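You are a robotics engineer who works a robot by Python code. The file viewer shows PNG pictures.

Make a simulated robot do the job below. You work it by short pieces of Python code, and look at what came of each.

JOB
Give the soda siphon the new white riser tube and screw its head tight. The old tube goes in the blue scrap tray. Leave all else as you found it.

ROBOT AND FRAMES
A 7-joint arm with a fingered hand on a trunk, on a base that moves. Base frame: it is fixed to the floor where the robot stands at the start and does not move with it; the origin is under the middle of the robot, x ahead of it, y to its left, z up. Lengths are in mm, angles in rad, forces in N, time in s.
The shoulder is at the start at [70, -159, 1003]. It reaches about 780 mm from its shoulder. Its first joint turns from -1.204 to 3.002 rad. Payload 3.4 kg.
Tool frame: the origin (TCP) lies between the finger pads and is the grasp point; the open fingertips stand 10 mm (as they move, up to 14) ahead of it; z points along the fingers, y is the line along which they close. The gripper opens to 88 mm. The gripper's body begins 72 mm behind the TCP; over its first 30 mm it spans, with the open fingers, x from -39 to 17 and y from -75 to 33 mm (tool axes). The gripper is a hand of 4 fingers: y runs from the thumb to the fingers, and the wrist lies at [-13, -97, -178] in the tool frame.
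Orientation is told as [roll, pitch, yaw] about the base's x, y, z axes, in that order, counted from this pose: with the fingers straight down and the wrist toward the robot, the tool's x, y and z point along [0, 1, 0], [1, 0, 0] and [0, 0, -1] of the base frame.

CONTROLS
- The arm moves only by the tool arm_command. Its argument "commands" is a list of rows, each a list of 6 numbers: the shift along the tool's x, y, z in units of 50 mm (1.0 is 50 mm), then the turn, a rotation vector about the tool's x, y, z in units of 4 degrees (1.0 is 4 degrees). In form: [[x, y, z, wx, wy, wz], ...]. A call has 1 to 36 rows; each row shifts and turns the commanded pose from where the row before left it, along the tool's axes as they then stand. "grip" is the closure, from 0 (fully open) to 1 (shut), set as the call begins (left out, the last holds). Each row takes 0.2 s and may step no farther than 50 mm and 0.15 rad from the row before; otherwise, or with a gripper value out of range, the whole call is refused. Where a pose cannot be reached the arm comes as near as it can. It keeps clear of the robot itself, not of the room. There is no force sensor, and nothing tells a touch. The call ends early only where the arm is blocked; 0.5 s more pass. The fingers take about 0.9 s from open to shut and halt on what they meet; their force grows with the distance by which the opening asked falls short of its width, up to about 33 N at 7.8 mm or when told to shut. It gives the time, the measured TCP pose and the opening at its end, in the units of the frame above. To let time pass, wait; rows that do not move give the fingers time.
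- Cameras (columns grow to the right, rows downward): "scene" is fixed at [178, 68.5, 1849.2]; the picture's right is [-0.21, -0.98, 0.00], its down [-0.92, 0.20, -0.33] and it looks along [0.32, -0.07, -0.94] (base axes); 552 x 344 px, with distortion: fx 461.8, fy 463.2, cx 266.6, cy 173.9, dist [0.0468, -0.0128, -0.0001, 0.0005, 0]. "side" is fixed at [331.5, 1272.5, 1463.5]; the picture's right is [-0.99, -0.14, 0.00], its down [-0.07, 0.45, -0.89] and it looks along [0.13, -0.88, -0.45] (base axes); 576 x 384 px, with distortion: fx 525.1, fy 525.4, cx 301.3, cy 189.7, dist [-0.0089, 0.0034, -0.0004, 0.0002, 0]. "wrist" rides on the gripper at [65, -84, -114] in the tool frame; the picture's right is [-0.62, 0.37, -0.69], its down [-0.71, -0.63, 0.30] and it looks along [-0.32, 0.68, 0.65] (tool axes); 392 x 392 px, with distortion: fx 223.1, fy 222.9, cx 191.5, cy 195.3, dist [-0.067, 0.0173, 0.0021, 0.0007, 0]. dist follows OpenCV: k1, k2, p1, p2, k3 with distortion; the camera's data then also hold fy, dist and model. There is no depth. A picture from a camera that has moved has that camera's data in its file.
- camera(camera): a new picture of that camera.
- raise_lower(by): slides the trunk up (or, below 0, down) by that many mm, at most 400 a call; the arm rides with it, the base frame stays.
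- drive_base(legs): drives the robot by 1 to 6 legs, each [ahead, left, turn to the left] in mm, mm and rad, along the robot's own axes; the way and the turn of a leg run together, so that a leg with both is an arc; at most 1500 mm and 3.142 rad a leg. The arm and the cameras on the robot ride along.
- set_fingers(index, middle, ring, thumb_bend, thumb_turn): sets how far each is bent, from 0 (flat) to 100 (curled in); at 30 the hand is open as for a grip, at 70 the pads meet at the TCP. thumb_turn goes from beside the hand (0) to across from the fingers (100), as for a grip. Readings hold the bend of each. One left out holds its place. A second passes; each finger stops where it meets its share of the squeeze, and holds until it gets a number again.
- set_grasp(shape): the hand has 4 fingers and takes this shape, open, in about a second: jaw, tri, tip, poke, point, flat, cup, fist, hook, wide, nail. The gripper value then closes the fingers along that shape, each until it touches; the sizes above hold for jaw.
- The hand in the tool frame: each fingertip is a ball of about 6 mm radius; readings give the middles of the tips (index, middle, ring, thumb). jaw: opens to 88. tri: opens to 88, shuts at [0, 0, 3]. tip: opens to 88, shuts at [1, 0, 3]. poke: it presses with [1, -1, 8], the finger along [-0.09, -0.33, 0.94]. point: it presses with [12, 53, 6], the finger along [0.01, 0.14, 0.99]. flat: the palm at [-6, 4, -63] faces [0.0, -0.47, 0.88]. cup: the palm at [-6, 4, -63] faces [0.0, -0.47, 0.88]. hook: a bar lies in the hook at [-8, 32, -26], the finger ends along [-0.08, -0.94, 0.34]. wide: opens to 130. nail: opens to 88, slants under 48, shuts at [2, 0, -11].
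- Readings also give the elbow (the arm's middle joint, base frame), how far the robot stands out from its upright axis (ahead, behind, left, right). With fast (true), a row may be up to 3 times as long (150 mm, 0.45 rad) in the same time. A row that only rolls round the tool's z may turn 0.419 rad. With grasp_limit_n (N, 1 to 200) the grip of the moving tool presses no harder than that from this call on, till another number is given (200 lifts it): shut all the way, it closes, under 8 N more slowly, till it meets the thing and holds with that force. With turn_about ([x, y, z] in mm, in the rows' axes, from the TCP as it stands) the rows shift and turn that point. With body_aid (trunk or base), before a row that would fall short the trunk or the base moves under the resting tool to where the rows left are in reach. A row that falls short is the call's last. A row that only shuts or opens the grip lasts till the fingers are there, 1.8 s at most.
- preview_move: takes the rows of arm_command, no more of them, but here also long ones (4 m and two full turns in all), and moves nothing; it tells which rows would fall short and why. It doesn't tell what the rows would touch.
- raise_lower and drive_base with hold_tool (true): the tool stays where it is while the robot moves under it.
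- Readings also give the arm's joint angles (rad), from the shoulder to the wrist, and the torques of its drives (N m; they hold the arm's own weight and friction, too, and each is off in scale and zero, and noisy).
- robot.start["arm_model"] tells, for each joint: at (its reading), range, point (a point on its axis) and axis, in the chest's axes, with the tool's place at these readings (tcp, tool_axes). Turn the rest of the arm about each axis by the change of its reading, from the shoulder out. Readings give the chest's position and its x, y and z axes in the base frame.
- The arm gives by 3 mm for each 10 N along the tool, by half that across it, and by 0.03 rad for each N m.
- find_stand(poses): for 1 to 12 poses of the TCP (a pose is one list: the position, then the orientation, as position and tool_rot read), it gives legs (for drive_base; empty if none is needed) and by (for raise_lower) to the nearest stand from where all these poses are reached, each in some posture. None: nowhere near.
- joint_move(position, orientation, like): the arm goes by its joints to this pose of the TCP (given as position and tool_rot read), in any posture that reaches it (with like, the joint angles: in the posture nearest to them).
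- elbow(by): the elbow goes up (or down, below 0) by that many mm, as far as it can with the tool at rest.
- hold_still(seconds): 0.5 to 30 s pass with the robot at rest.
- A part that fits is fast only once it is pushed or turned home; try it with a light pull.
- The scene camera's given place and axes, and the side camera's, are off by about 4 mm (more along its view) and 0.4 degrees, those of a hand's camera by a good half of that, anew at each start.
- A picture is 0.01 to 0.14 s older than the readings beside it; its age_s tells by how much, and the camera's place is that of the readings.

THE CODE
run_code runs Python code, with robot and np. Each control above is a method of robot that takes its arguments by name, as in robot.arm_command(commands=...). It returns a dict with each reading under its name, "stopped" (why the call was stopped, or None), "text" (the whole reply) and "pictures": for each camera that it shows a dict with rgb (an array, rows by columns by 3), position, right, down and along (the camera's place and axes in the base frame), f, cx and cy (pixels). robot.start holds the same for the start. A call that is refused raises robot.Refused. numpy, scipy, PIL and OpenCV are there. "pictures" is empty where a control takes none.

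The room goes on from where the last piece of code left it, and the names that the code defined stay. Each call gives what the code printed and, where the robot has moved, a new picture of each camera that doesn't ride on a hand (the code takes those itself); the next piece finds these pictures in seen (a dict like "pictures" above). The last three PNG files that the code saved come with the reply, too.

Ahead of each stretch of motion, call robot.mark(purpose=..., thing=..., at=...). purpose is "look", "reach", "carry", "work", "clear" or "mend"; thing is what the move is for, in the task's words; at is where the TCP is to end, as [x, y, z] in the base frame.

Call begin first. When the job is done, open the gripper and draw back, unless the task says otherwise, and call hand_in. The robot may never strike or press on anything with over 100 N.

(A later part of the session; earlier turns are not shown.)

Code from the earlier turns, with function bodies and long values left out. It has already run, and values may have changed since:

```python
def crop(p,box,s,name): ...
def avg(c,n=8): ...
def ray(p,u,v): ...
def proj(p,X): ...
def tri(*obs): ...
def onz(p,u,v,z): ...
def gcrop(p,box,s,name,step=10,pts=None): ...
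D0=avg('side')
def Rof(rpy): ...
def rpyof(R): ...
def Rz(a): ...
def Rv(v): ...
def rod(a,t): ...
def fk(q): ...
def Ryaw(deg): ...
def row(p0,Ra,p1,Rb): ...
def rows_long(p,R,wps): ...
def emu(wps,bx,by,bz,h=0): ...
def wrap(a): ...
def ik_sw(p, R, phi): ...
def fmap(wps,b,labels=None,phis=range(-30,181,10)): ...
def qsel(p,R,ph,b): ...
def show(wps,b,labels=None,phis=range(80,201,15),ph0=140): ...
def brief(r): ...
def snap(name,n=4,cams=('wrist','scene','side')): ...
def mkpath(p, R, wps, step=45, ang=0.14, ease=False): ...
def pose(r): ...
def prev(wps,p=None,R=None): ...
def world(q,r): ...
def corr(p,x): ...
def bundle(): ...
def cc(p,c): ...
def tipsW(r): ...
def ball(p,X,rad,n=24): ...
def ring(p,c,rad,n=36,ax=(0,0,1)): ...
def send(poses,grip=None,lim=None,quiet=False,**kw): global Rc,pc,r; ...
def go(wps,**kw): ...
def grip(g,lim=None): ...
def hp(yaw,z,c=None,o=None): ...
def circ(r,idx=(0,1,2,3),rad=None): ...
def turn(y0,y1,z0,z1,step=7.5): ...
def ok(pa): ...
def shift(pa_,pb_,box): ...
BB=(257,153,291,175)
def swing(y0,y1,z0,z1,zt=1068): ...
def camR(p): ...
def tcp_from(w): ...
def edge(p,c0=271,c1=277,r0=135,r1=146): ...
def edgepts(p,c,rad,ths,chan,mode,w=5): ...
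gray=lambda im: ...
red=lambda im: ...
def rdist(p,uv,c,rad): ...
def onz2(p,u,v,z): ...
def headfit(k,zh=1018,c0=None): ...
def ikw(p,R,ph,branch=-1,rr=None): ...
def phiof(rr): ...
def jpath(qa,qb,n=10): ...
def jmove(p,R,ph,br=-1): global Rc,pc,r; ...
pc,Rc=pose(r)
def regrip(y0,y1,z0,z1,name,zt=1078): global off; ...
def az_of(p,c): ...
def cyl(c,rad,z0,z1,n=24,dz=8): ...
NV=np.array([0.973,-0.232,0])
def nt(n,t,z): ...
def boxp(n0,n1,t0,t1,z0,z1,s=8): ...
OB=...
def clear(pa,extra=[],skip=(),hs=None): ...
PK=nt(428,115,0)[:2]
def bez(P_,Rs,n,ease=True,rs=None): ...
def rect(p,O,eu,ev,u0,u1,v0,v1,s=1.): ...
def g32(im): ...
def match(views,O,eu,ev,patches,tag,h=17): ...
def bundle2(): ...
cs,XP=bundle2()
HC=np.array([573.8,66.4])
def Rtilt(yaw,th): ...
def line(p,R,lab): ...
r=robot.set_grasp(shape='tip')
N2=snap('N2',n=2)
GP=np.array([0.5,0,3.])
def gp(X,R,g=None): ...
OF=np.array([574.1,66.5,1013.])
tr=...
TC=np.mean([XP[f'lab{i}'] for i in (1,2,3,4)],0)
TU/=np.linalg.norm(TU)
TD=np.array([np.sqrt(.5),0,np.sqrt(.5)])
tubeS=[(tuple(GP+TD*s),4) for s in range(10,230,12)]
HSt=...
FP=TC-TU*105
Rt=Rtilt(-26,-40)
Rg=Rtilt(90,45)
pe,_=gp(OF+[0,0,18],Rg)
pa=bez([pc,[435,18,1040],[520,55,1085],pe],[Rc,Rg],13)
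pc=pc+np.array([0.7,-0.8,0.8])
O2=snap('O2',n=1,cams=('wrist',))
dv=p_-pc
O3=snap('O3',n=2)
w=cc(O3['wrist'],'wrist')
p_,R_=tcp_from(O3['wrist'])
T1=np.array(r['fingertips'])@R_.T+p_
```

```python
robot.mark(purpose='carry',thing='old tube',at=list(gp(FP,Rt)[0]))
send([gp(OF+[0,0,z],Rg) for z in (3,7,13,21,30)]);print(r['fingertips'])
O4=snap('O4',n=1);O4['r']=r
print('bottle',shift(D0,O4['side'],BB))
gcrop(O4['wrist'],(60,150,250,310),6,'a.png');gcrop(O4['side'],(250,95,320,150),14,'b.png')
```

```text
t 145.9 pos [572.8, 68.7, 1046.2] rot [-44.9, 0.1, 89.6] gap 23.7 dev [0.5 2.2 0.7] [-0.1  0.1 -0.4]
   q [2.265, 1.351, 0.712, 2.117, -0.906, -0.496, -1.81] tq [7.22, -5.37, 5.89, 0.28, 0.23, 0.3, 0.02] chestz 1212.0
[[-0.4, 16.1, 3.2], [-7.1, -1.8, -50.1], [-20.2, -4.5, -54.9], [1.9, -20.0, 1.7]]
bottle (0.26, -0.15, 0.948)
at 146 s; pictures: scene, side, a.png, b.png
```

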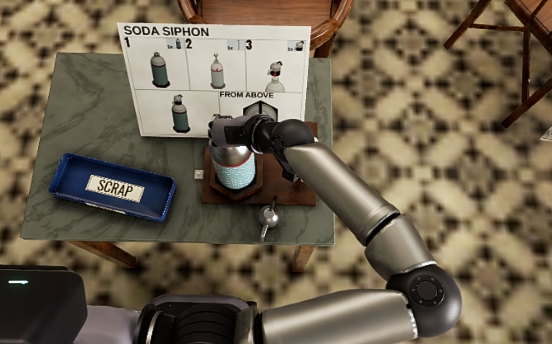

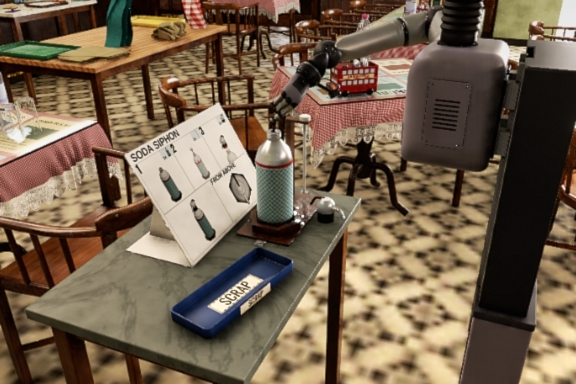

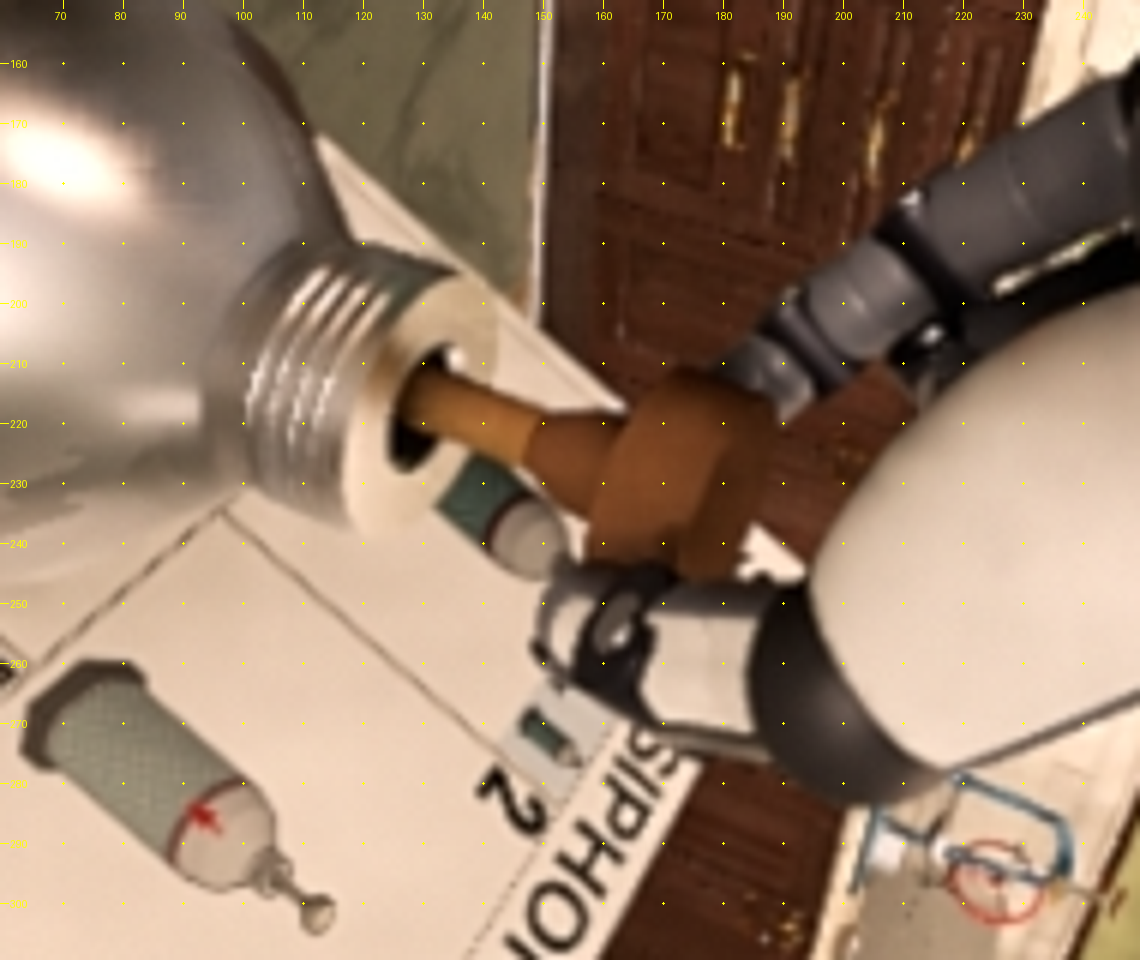

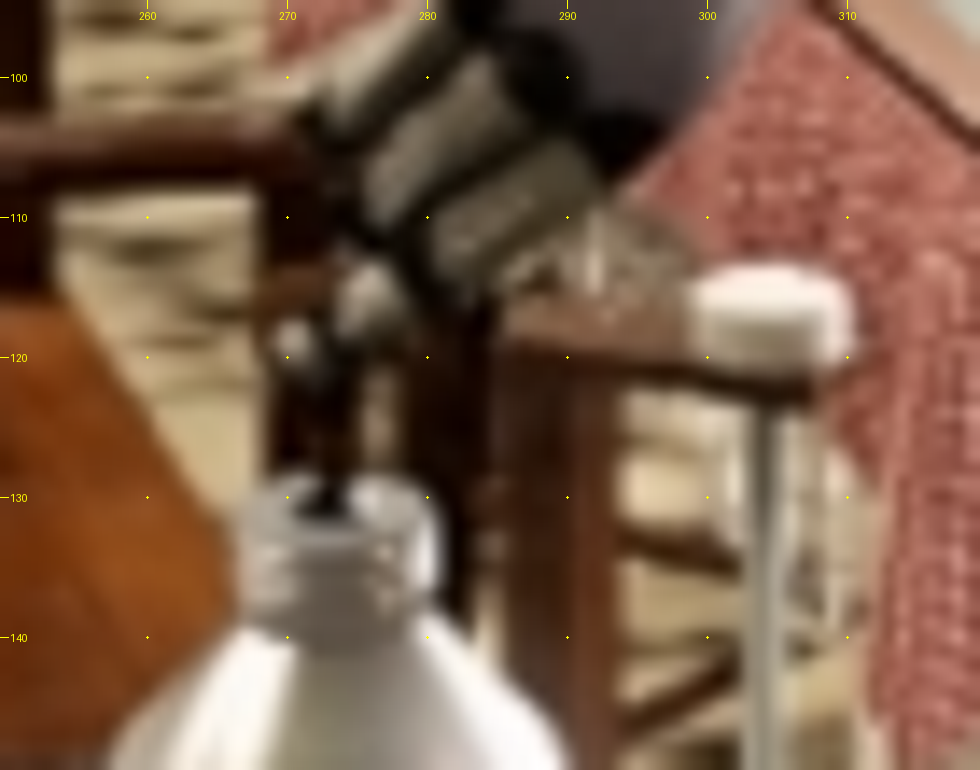

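```python
zs=[42,60,82,106,130,154,178,200,220,236,248]
pa=[gp(OF+[0,0,z],Rg) for z in zs]
if ok(pa):
    send(pa);print(r['fingertips'],phiof(r))
O5=snap('O5',n=2);O5['r']=r
print('bottle',shift(D0,O5['side'],BB))
gcrop(O5['wrist'],(0,110,250,310),4,'a.png');gcrop(O5['side'],(230,0,330,160),7,'b.png')
```

```text
t 149.2 pos [573.4, 67.4, 1263.7] rot [-45.0, -0.1, 90.0] gap 23.8 dev [1.1 0.9 0.2] [ 0.1  0.  -0. ]
   q [2.648, 1.204, 0.935, 1.897, -0.691, -0.955, -1.538] tq [6.13, -5.91, 4.95, -1.54, 0.22, 0.49, -0.04] chestz 1212.0
[[-0.4, 16.1, 3.2], [-7.1, -1.8, -50.1], [-20.2, -4.5, -54.9], [-1.0, -19.7, 2.3]] 93.26308582171033
bottle (0.33, -0.17, 0.943)
at 149 s; pictures: scene, side, a.png, b.png
```

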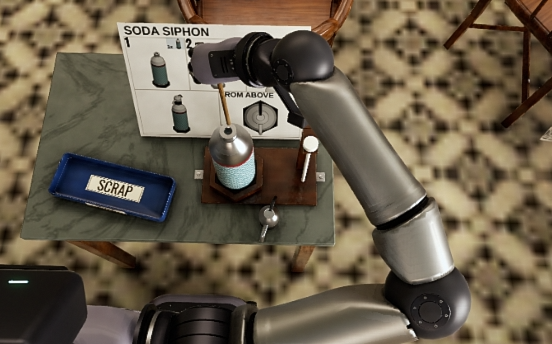

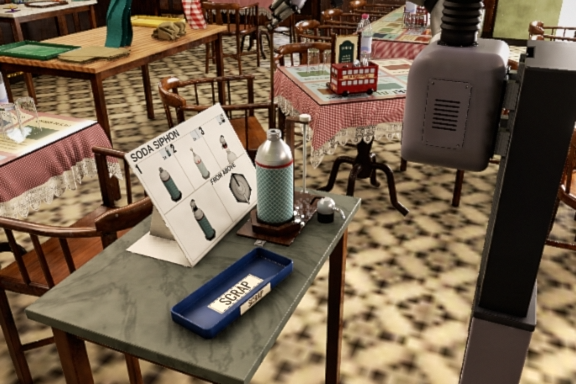

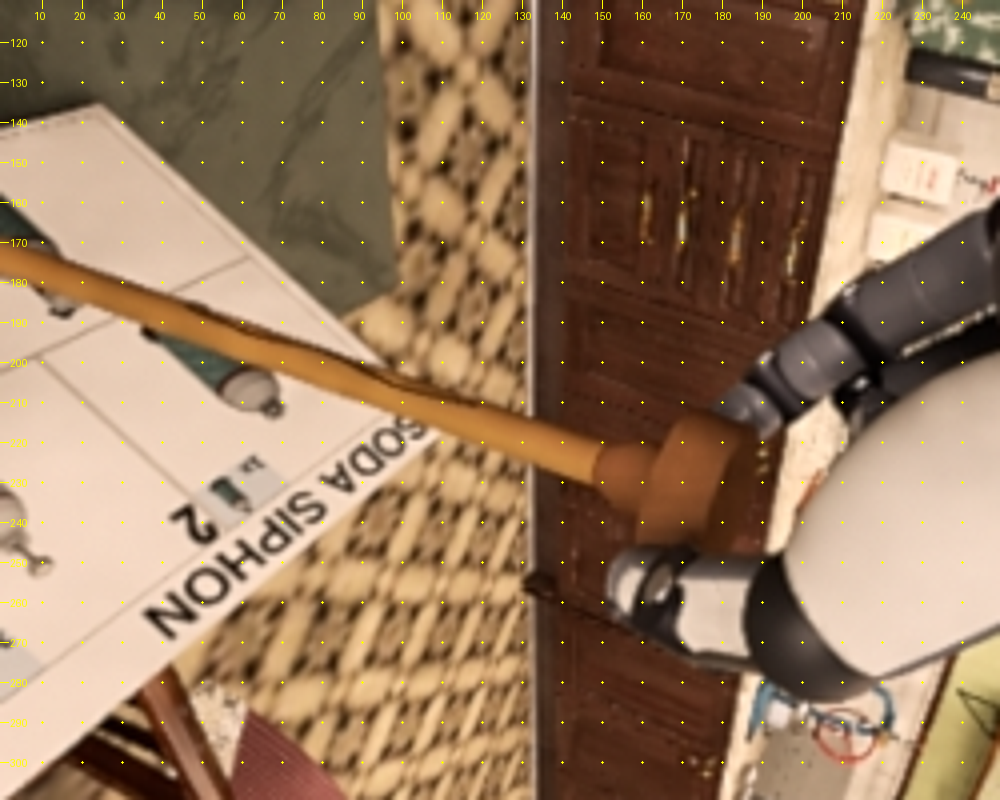

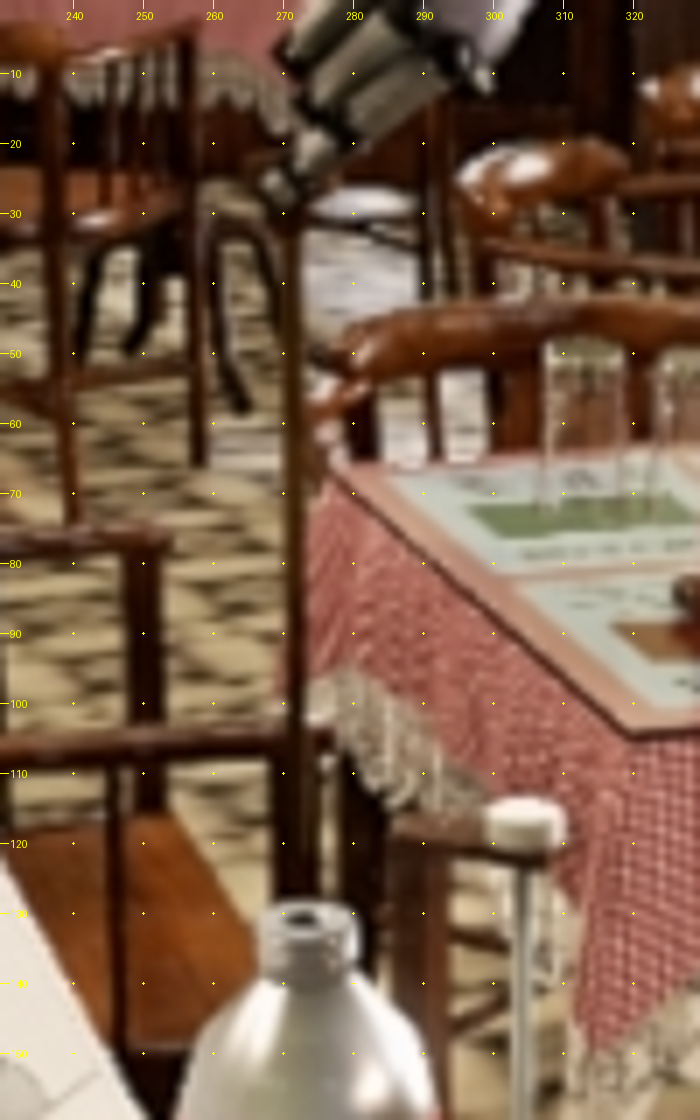

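```python
s=cc(O5['scene'],'scene');tip=pc+Rc@(GP+TD*228);print(tip)
gcrop(s,(200,70,260,150),12,'a.png',pts=np.vstack([proj(s,tip),ring(s,(*HC,1006.7),7.5,12)]))
e=gp(FP+[0,0,50],Rt)
mv=bez([pc,pc+[30,120,10],e[0]+[30,0,200],e[0]],[Rc,Rt],26)
clear(mv,tubeS,hs=HSt);print(ok(mv+[gp(FP,Rt)]))
print(np.array([p+R@(GP+TD*228) for p,R in mv]).round()[::2])
```

```text
[ 574.1   66.5 1033. ]
max step 26.4 0.118
{'bottle': (28, 0, (np.float64(160.30613254815975), np.float64(0.0), np.float64(162.80613254815975))), 'stand': (170, 0, (np.float64(160.30613254815975), np.float64(0.0), np.float64(162.80613254815975))), 'newtube': (168, 0, (np.float64(160.30613254815975), np.float64(0.0), np.float64(162.80613254815975))), 'card': (158, 25, (0, 28, 0)), 'tray': (40, 25, (np.float64(160.30613254815975), np.float64(0.0), np.float64(162.80613254815975))), 'head': (175, 25, (-13, -64, -134)), 'table': (70, 25)}
True
[[ 573.   83. 1033.]
 [ 569.  126. 1030.]
 [ 563.  179. 1018.]
 [ 558.  237.  999.]
 [ 555.  296.  975.]
 [ 556.  351.  951.]
 [ 562.  399.  927.]
 [ 574.  437.  904.]
 [ 590.  464.  883.]
 [ 608.  480.  863.]
 [ 626.  486.  843.]
 [ 641.  486.  826.]
 [ 652.  482.  811.]]
at 149 s; pictures: scene, side, a.png
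```

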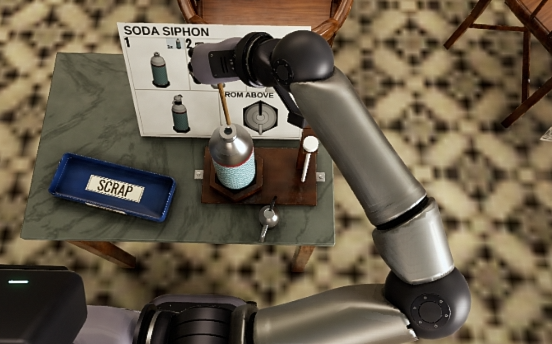

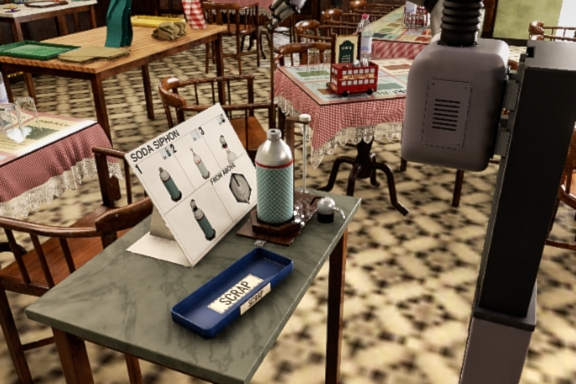

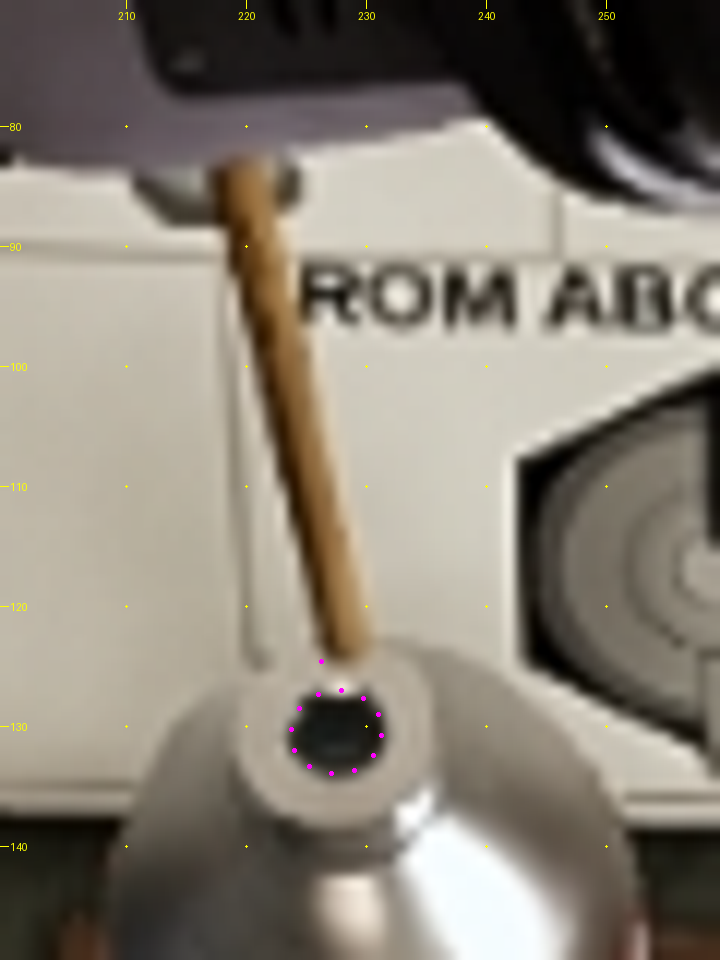

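```python
send(mv[:15]);print(r['fingertips'],phiof(r))
O6=snap('O6',n=1);O6['r']=r
def tubepts(p,R,td=None,n=8): return np.array([p+R@(GP+(TD if td is None else td)*s) for s in np.linspace(0,228,n)])
gcrop(O6['side'],(170,90,400,340),4,'a.png',pts=proj(cc(O6['side'],'side'),tubepts(pc,Rc)))
print(shift(O5['wrist'],O6['wrist'],(150,210,190,245)))
gcrop(O6['wrist'],(0,110,250,310),4,'b.png')
```

```text
t 152.8 pos [583.6, 247.7, 1033.0] rot [8.0, -23.0, 18.5] gap 23.8 dev [3.  1.8 0.4] [-0.3  0.1 -0.1]
   q [2.485, 0.204, 0.379, 2.356, -0.312, 0.714, -0.204] tq [8.55, -0.1, 2.29, -1.78, -0.03, 0.61, 0.04] chestz 1212.2
[[-0.4, 16.1, 3.2], [-7.1, -1.8, -50.1], [-20.2, -4.5, -54.9], [0.2, -20.4, 2.2]] 157.5123566010553
None
at 153 s; pictures: scene, side, a.png, b.png
```

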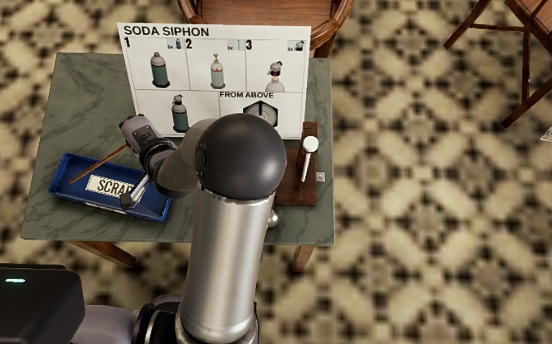

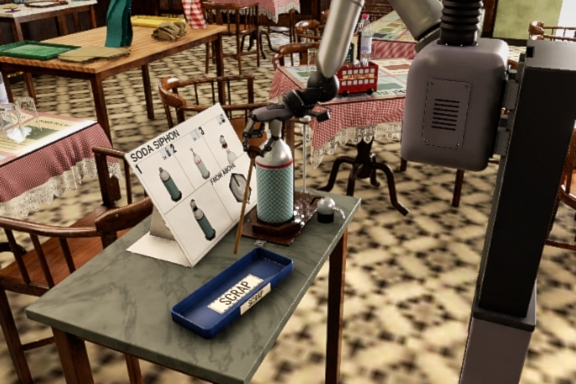

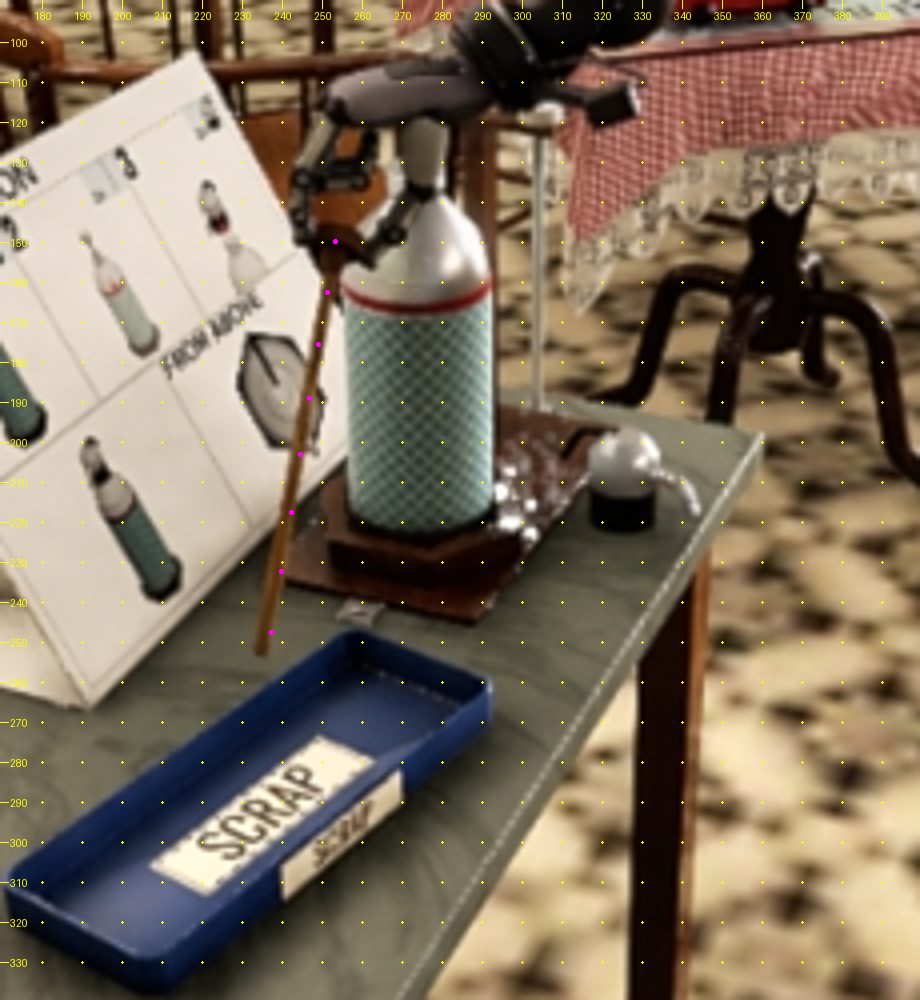

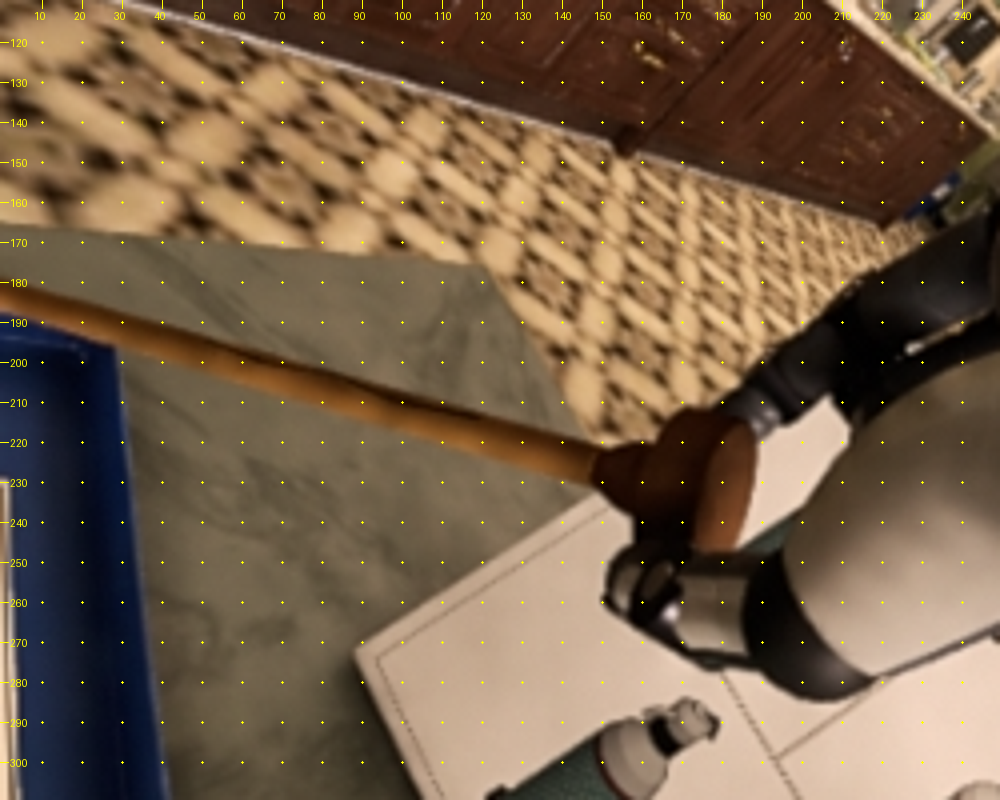

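```python
e=gp(FP+[0,0,48],Rtilt(-26,-44))
mv=bez([pc,pc+[-3,15,-80],e[0]+[5,0,60],e[0]],[Rc,e[1]],10)
if ok(mv): send(mv)
print(r['fingertips'],phiof(r))
O7=snap('O7',n=1);O7['r']=r
gcrop(O7['side'],(160,160,340,345),6,'a.png',pts=proj(cc(O7['side'],'side'),tubepts(pc,Rc)))
gcrop(O7['scene'],(30,130,230,250),6,'b.png',pts=proj(cc(O7['scene'],'scene'),tubepts(pc,Rc)))
gcrop(O7['wrist'],(0,110,300,392),3,'c.png')
```

```text
max step 27.5 0.125
t 155.3 pos [555.6, 273.7, 824.1] rot [43.8, 0.2, -26.1] gap 23.8 dev [-0.6  0.6 -0.7] [-0.1  0.3 -0.1]
   q [1.562, 0.257, 0.52, 2.0, -0.25, 1.08, 0.237] tq [9.16, 0.24, 3.33, 1.17, -0.27, 0.28, 0.03] chestz 1212.2
[[-0.4, 16.1, 3.2], [-7.1, -1.8, -50.1], [-20.2, -4.5, -54.9], [0.2, -20.4, 2.2]] 131.73992024828516
at 155 s; pictures: scene, side, a.png, b.png, c.png
```

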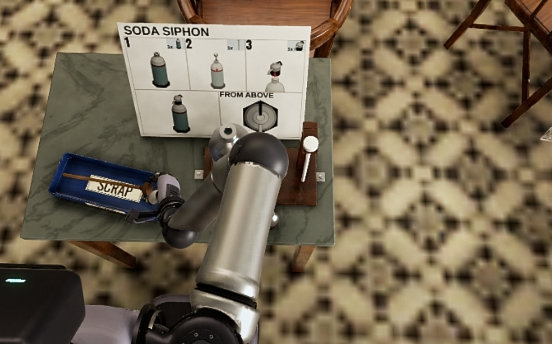

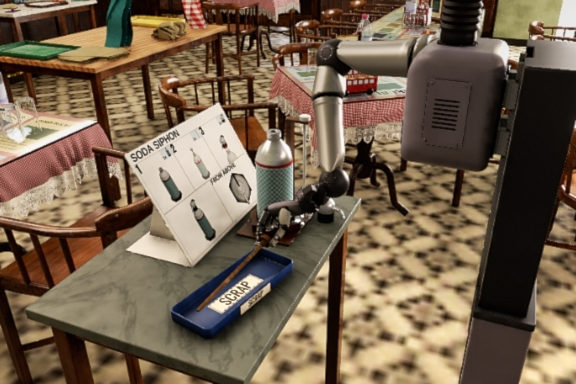

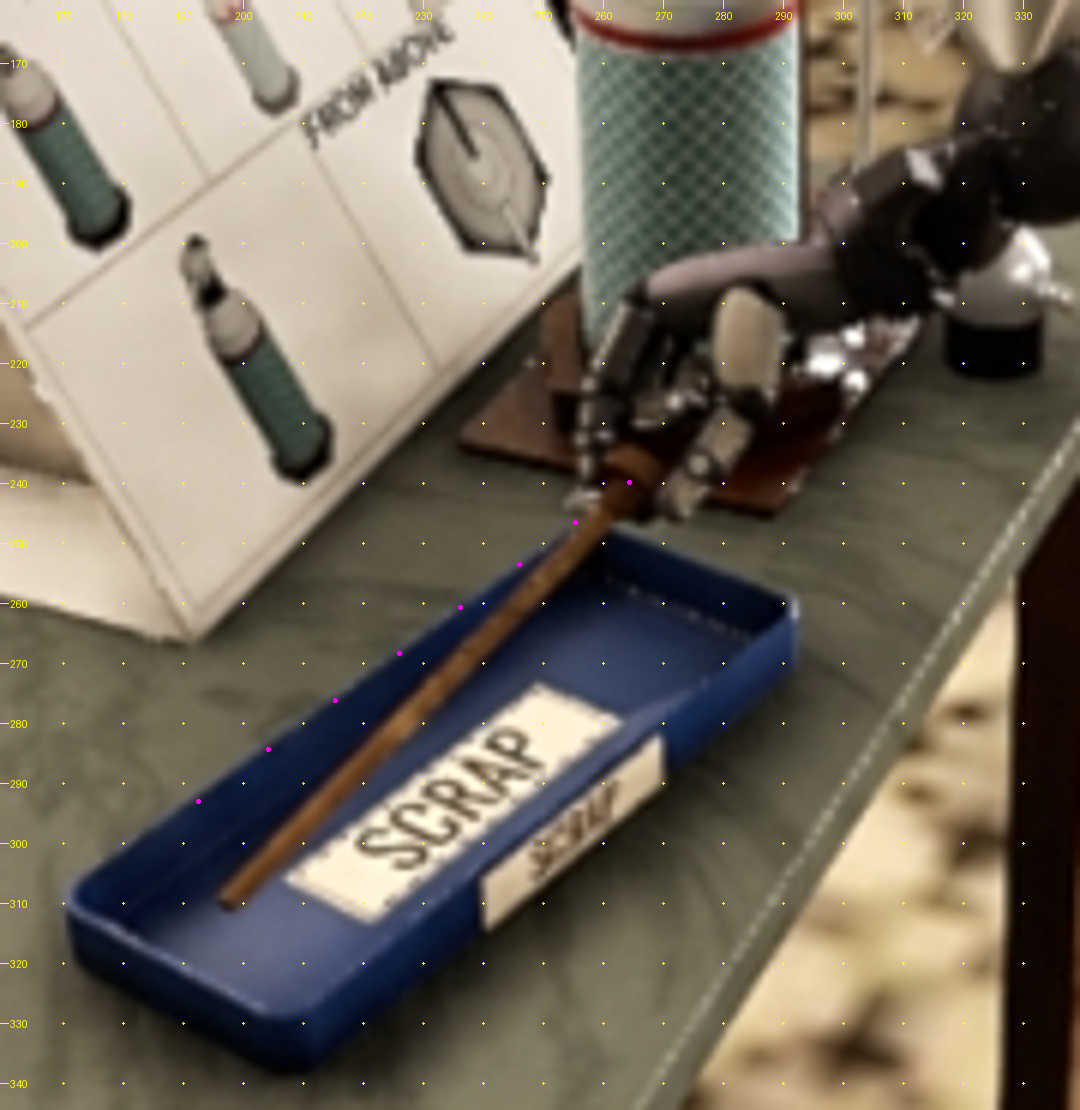

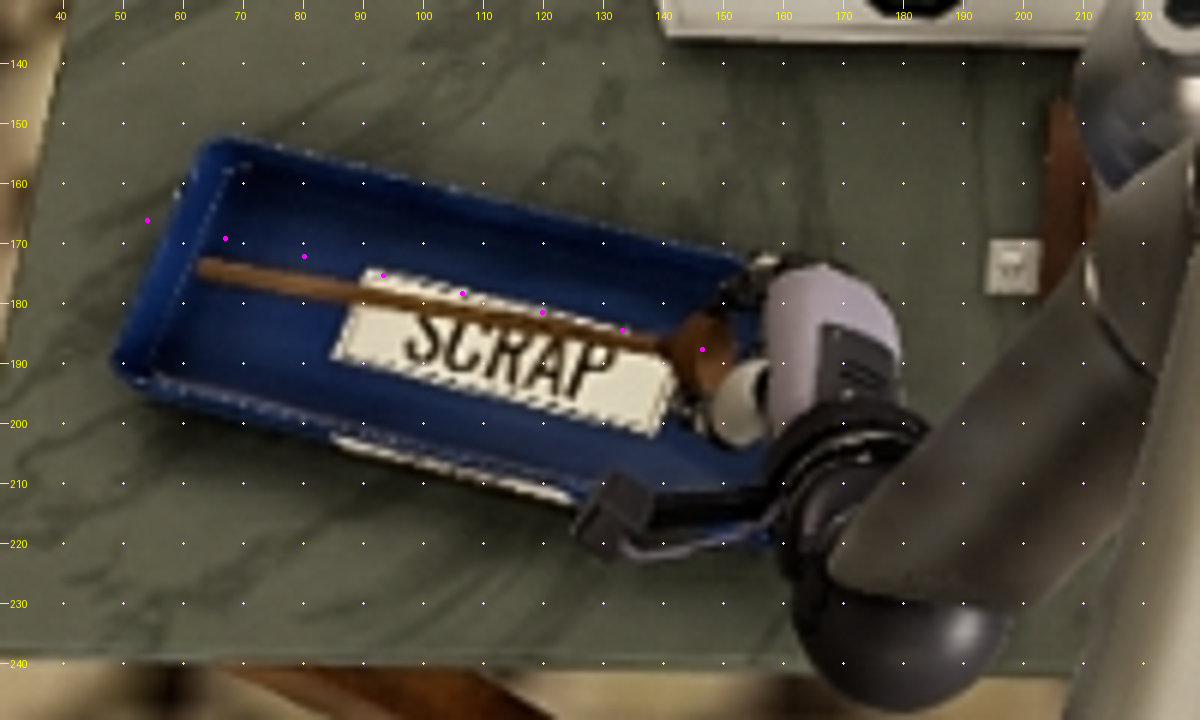

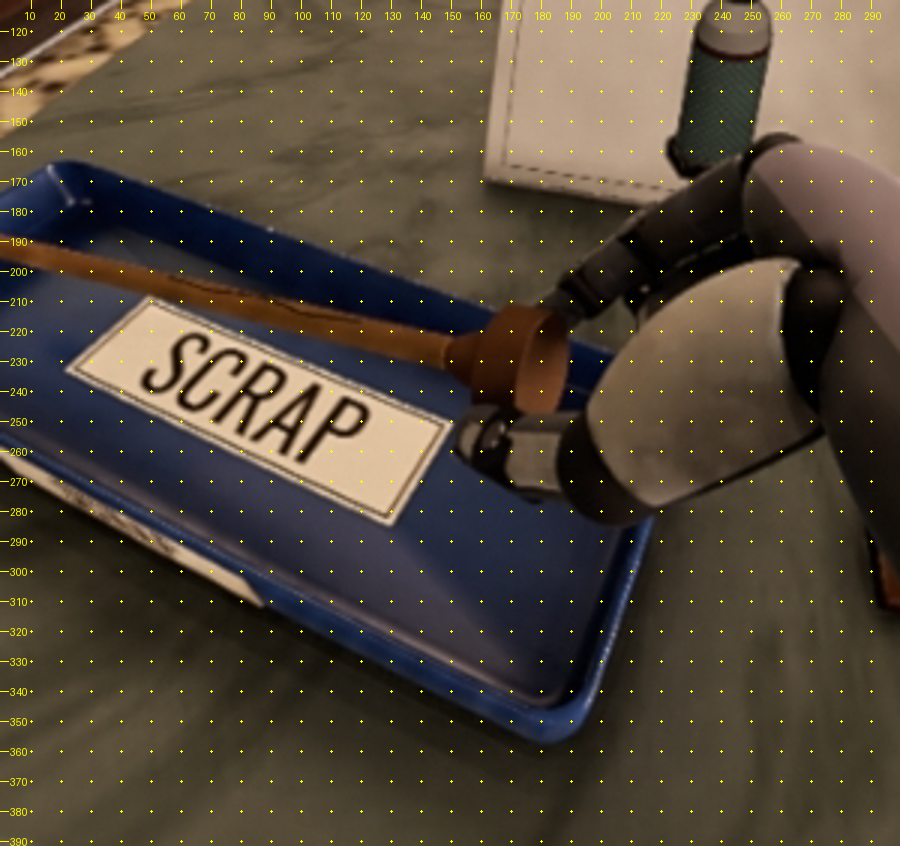

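```python
print(tri((cc(O7['scene'],'scene'),62.5,174),(cc(O7['side'],'side'),197,310.3)))
FP=TC-TU*109;FP[2]=761
Rt=Rtilt(-26,-30);e=gp(FP,Rt)
mv=bez([pc,(pc+e[0])/2,e[0]],[Rc,Rt],7)
clear(mv,hs=HSt)
robot.mark(purpose='carry',thing='old tube',at=list(e[0]))
if ok(mv): send(mv)
O8=snap('O8',n=1);O8['r']=r
gcrop(O8['side'],(160,190,340,345),6,'a.png');gcrop(O8['scene'],(30,130,230,250),6,'b.png');gcrop(O8['wrist'],(0,110,300,392),3,'c.png')
```

```text
(array([652.5, 479. , 776.2]), [np.float64(0.1), np.float64(0.1)])
max step 11.5 0.046
{'bottle': (80, 0, (-24, 22, -62)), 'stand': (242, 0, (-13, -97, -178)), 'newtube': (250, 0, (-13, -97, -178)), 'card': (134, 6, (3, 38, -30)), 'tray': (4, 6, (-22, 12, -28)), 'head': (163, 4, (-13, -64, -134)), 'table': (24, 6)}
t 157.8 pos [554.7, 271.6, 763.8] rot [30.0, 0.1, -26.2] gap 23.8 dev [0.  1.6 0.5] [ 0.1  0.1 -0.2]
   q [1.487, 0.086, 0.489, 1.827, 0.016, 1.037, 0.077] tq [10.24, 0.04, 2.71, 1.2, -0.28, 0.41, -0.02] chestz 1212.2
at 158 s; pictures: scene, side, a.png, b.png, c.png
```

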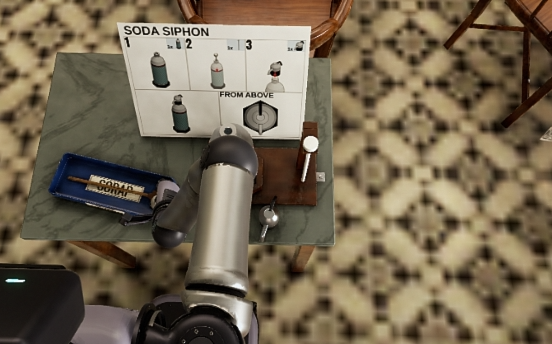

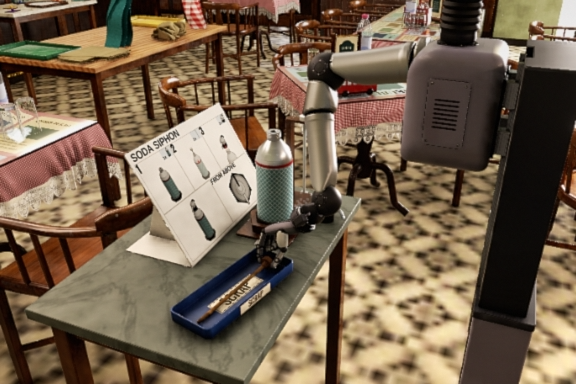

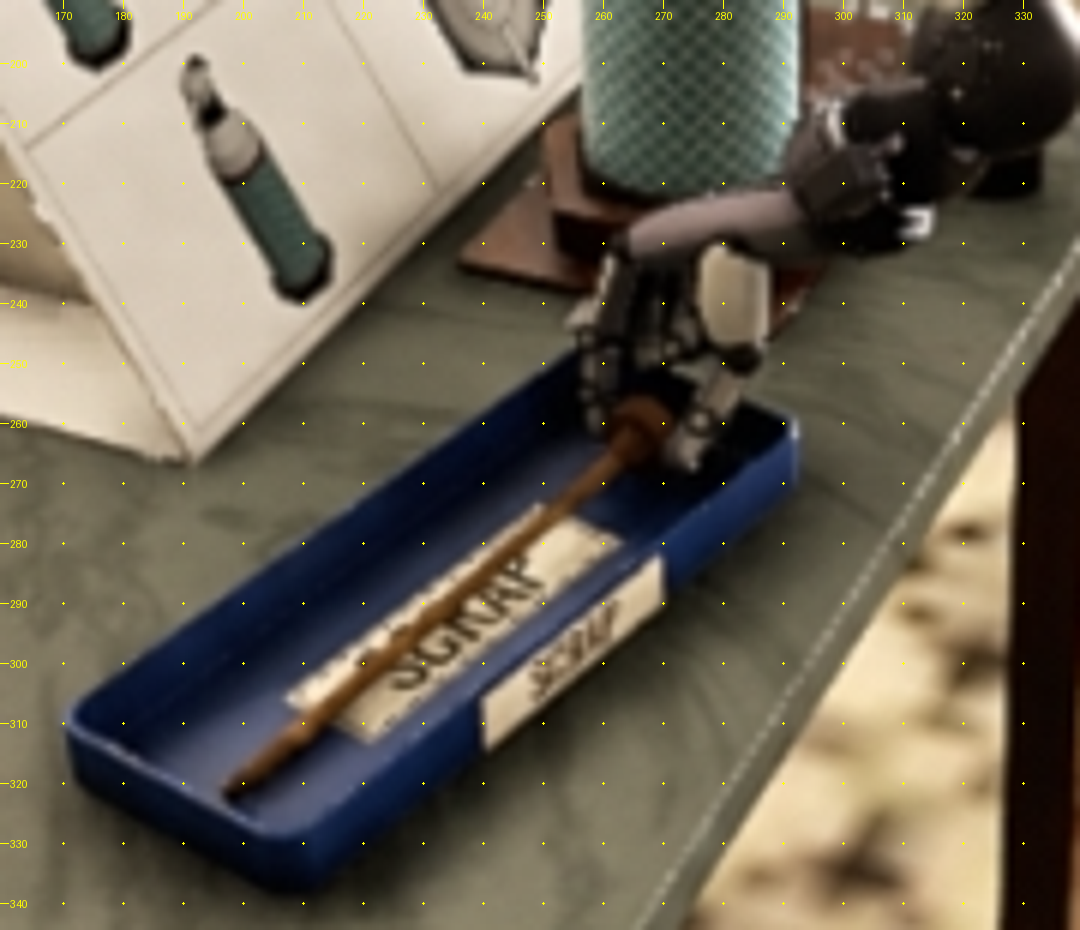

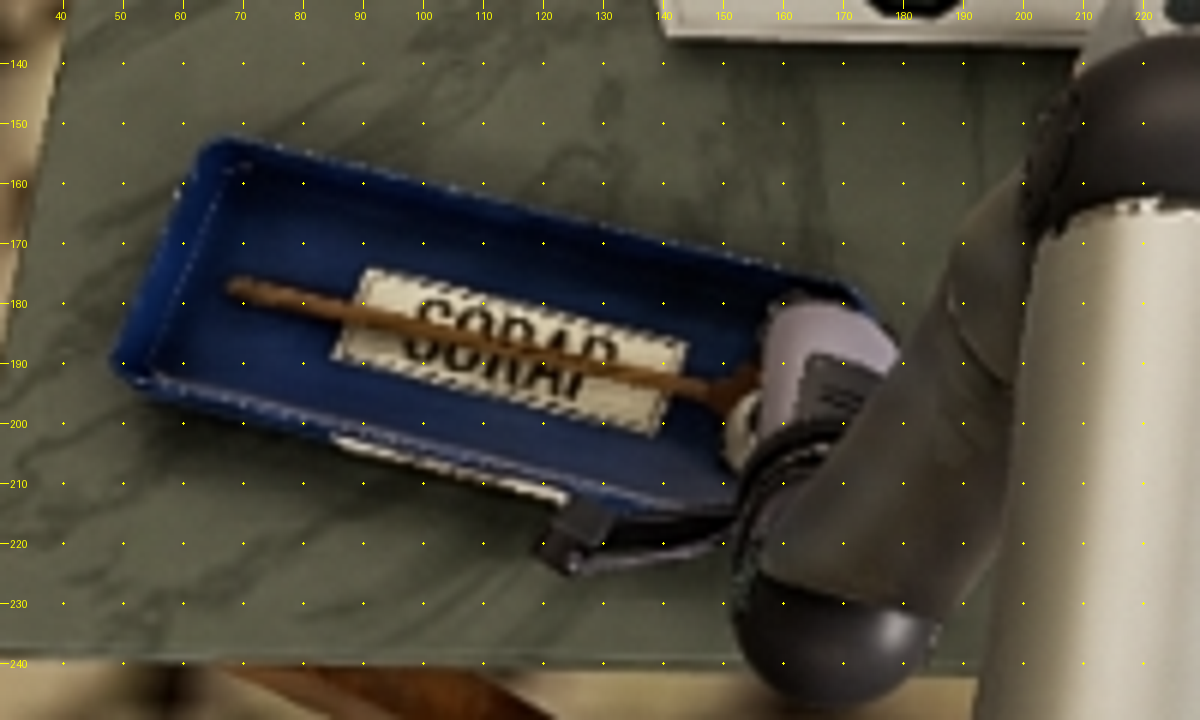

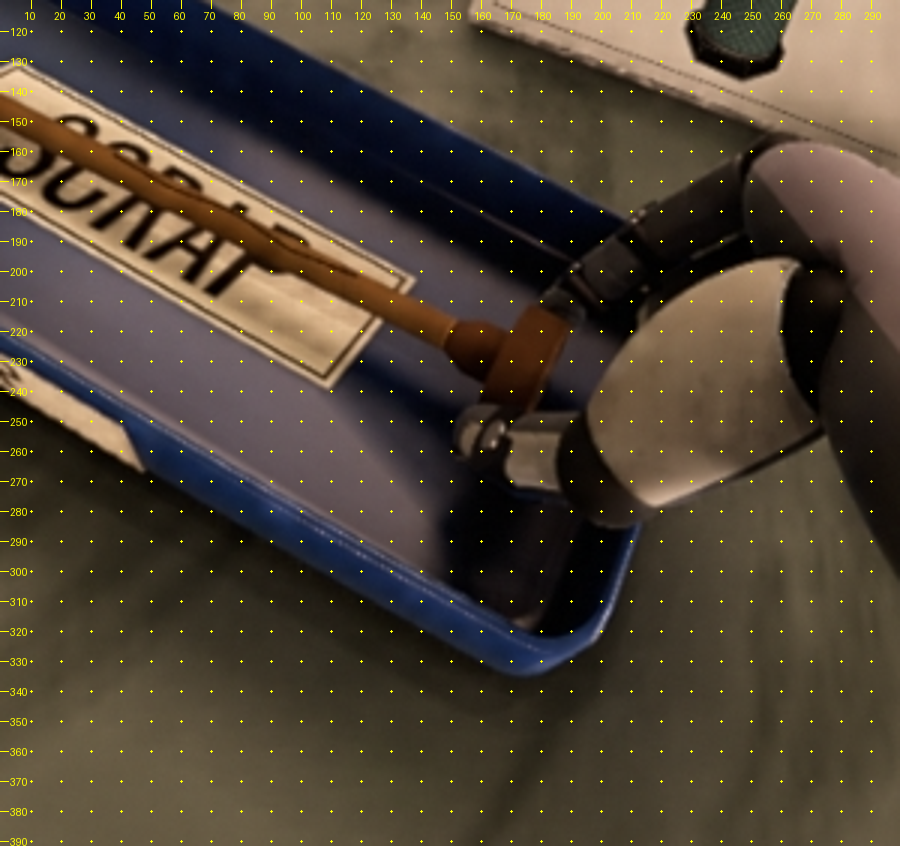

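```python
NF=np.r_[XP['tubetop'][:2],XP['tubetop'][2]-5.7];print(NF)
Rn=Ryaw(76);e=gp(NF+[0,0,20],Rn)
up=(pc+[0,0,35],Rc)
mv=bez([up[0],up[0]+[0,0,260],[530,130,1200],e[0]+[0,0,120],e[0]],[Rc,Rn],24)
clear(mv,hs=HSt)
after=[gp(NF,Rn),gp(NF-NV*40+[0,0,15],Rn),gp(np.r_[HC-[40,40],1262],Rn),gp(np.r_[HC,1250],Rn),gp(np.r_[HC,1013],Rn)]
prev([up]+mv+after)
```

```text
[517.76666292 -89.35676805 990.99195953]
max step 34.4 0.1
{'bottle': (77, 5, (-24, 22, -62)), 'stand': (24, 23, (0, -30, 0)), 'newtube': (16, 23, (0, 28, 0)), 'card': (151, 0, (0, 28, 0)), 'tray': (45, 0, (0, 28, 0)), 'head': (184, 0, (-13, -64, -134)), 'table': (72, 0)}
every row is in reach
at 158 s; pictures: scene, side
```

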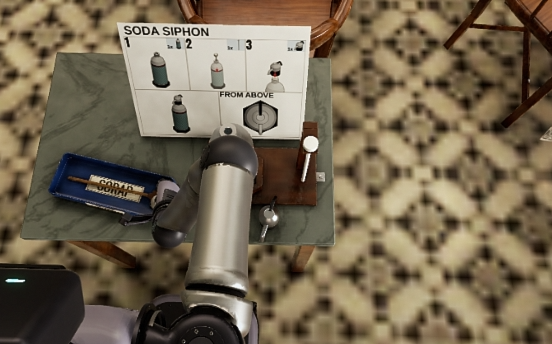

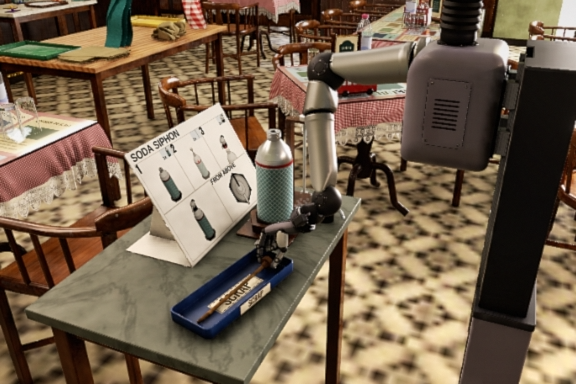

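```python
robot.mark(purpose='clear',thing='old tube',at=list(up[0]))
send([(pc,Rc)]*3+[(pc+[0,0,12],Rc),up],grip=0.45);print(r['fingertips'])
robot.mark(purpose='reach',thing='new white riser tube',at=list(gp(NF,Rn)[0]))
if r['finger_gap']>40 and ok(mv):
    send(mv);print(r['fingertips'],phiof(r))
    Q1=snap('Q1',n=2);Q1['r']=r
    w=cc(Q1['wrist'],'wrist');d=cc(Q1['side'],'side');p_,R_=tcp_from(Q1['wrist']);T1=np.array(r['fingertips'])@R_.T+p_;print(T1.round(1),(p_-pc).round(1))
    gcrop(w,(60,170,230,310),6,'a.png',pts=np.vstack([ring(w,(*NF[:2],996.7),14.2),ring(w,(*NF[:2],985),14.2),ball(w,T1[0],6),ball(w,T1[3],6),proj(w,np.r_[NF[:2],762.6])]))
    gcrop(d,(275,80,335,135),16,'b.png',pts=np.vstack([ball(d,T1[0],6,12),ball(d,T1[3],6,12)]))
```

```text
t 160.4 pos [555.0, 270.5, 798.9] rot [29.9, 0.1, -26.2] gap 47.3 dev [0.3 0.5 0.6] [-0.   0.1 -0.2]
   q [1.599, 0.106, 0.508, 1.95, 0.07, 1.052, 0.054] tq [10.29, 0.34, 3.24, 1.22, -0.19, 0.23, -0.01] chestz 1212.2
[[0.3, 30.7, 2.9], [-6.9, -4.4, -40.6], [-20.8, -5.8, -46.5], [-0.2, -29.7, 2.1]]
t 165.7 pos [517.7, -88.0, 1015.3] rot [0.1, 0.1, 75.8] gap 47.3 dev [-0.6  1.5  1.3] [-0.   0.1 -0.2]
   q [2.313, 1.093, 0.445, 1.431, -0.482, -1.23, -1.733] tq [8.73, -6.52, 4.83, -1.05, 0.34, -0.08, 0.05] chestz 1212.5
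[[0.3, 30.7, 2.9], [-6.9, -4.4, -40.6], [-20.8, -5.8, -46.5], [-0.2, -29.7, 2.1]] 120.77731695209893
[[ 526.2  -60.2 1011.9]
 [ 524.6  -95.9 1055.4]
 [ 537.8 -100.7 1061.3]
 [ 511.9 -118.9 1012.8]] [ 0.7 -0.5  0.8]
at 166 s; pictures: scene, side, a.png, b.png
```

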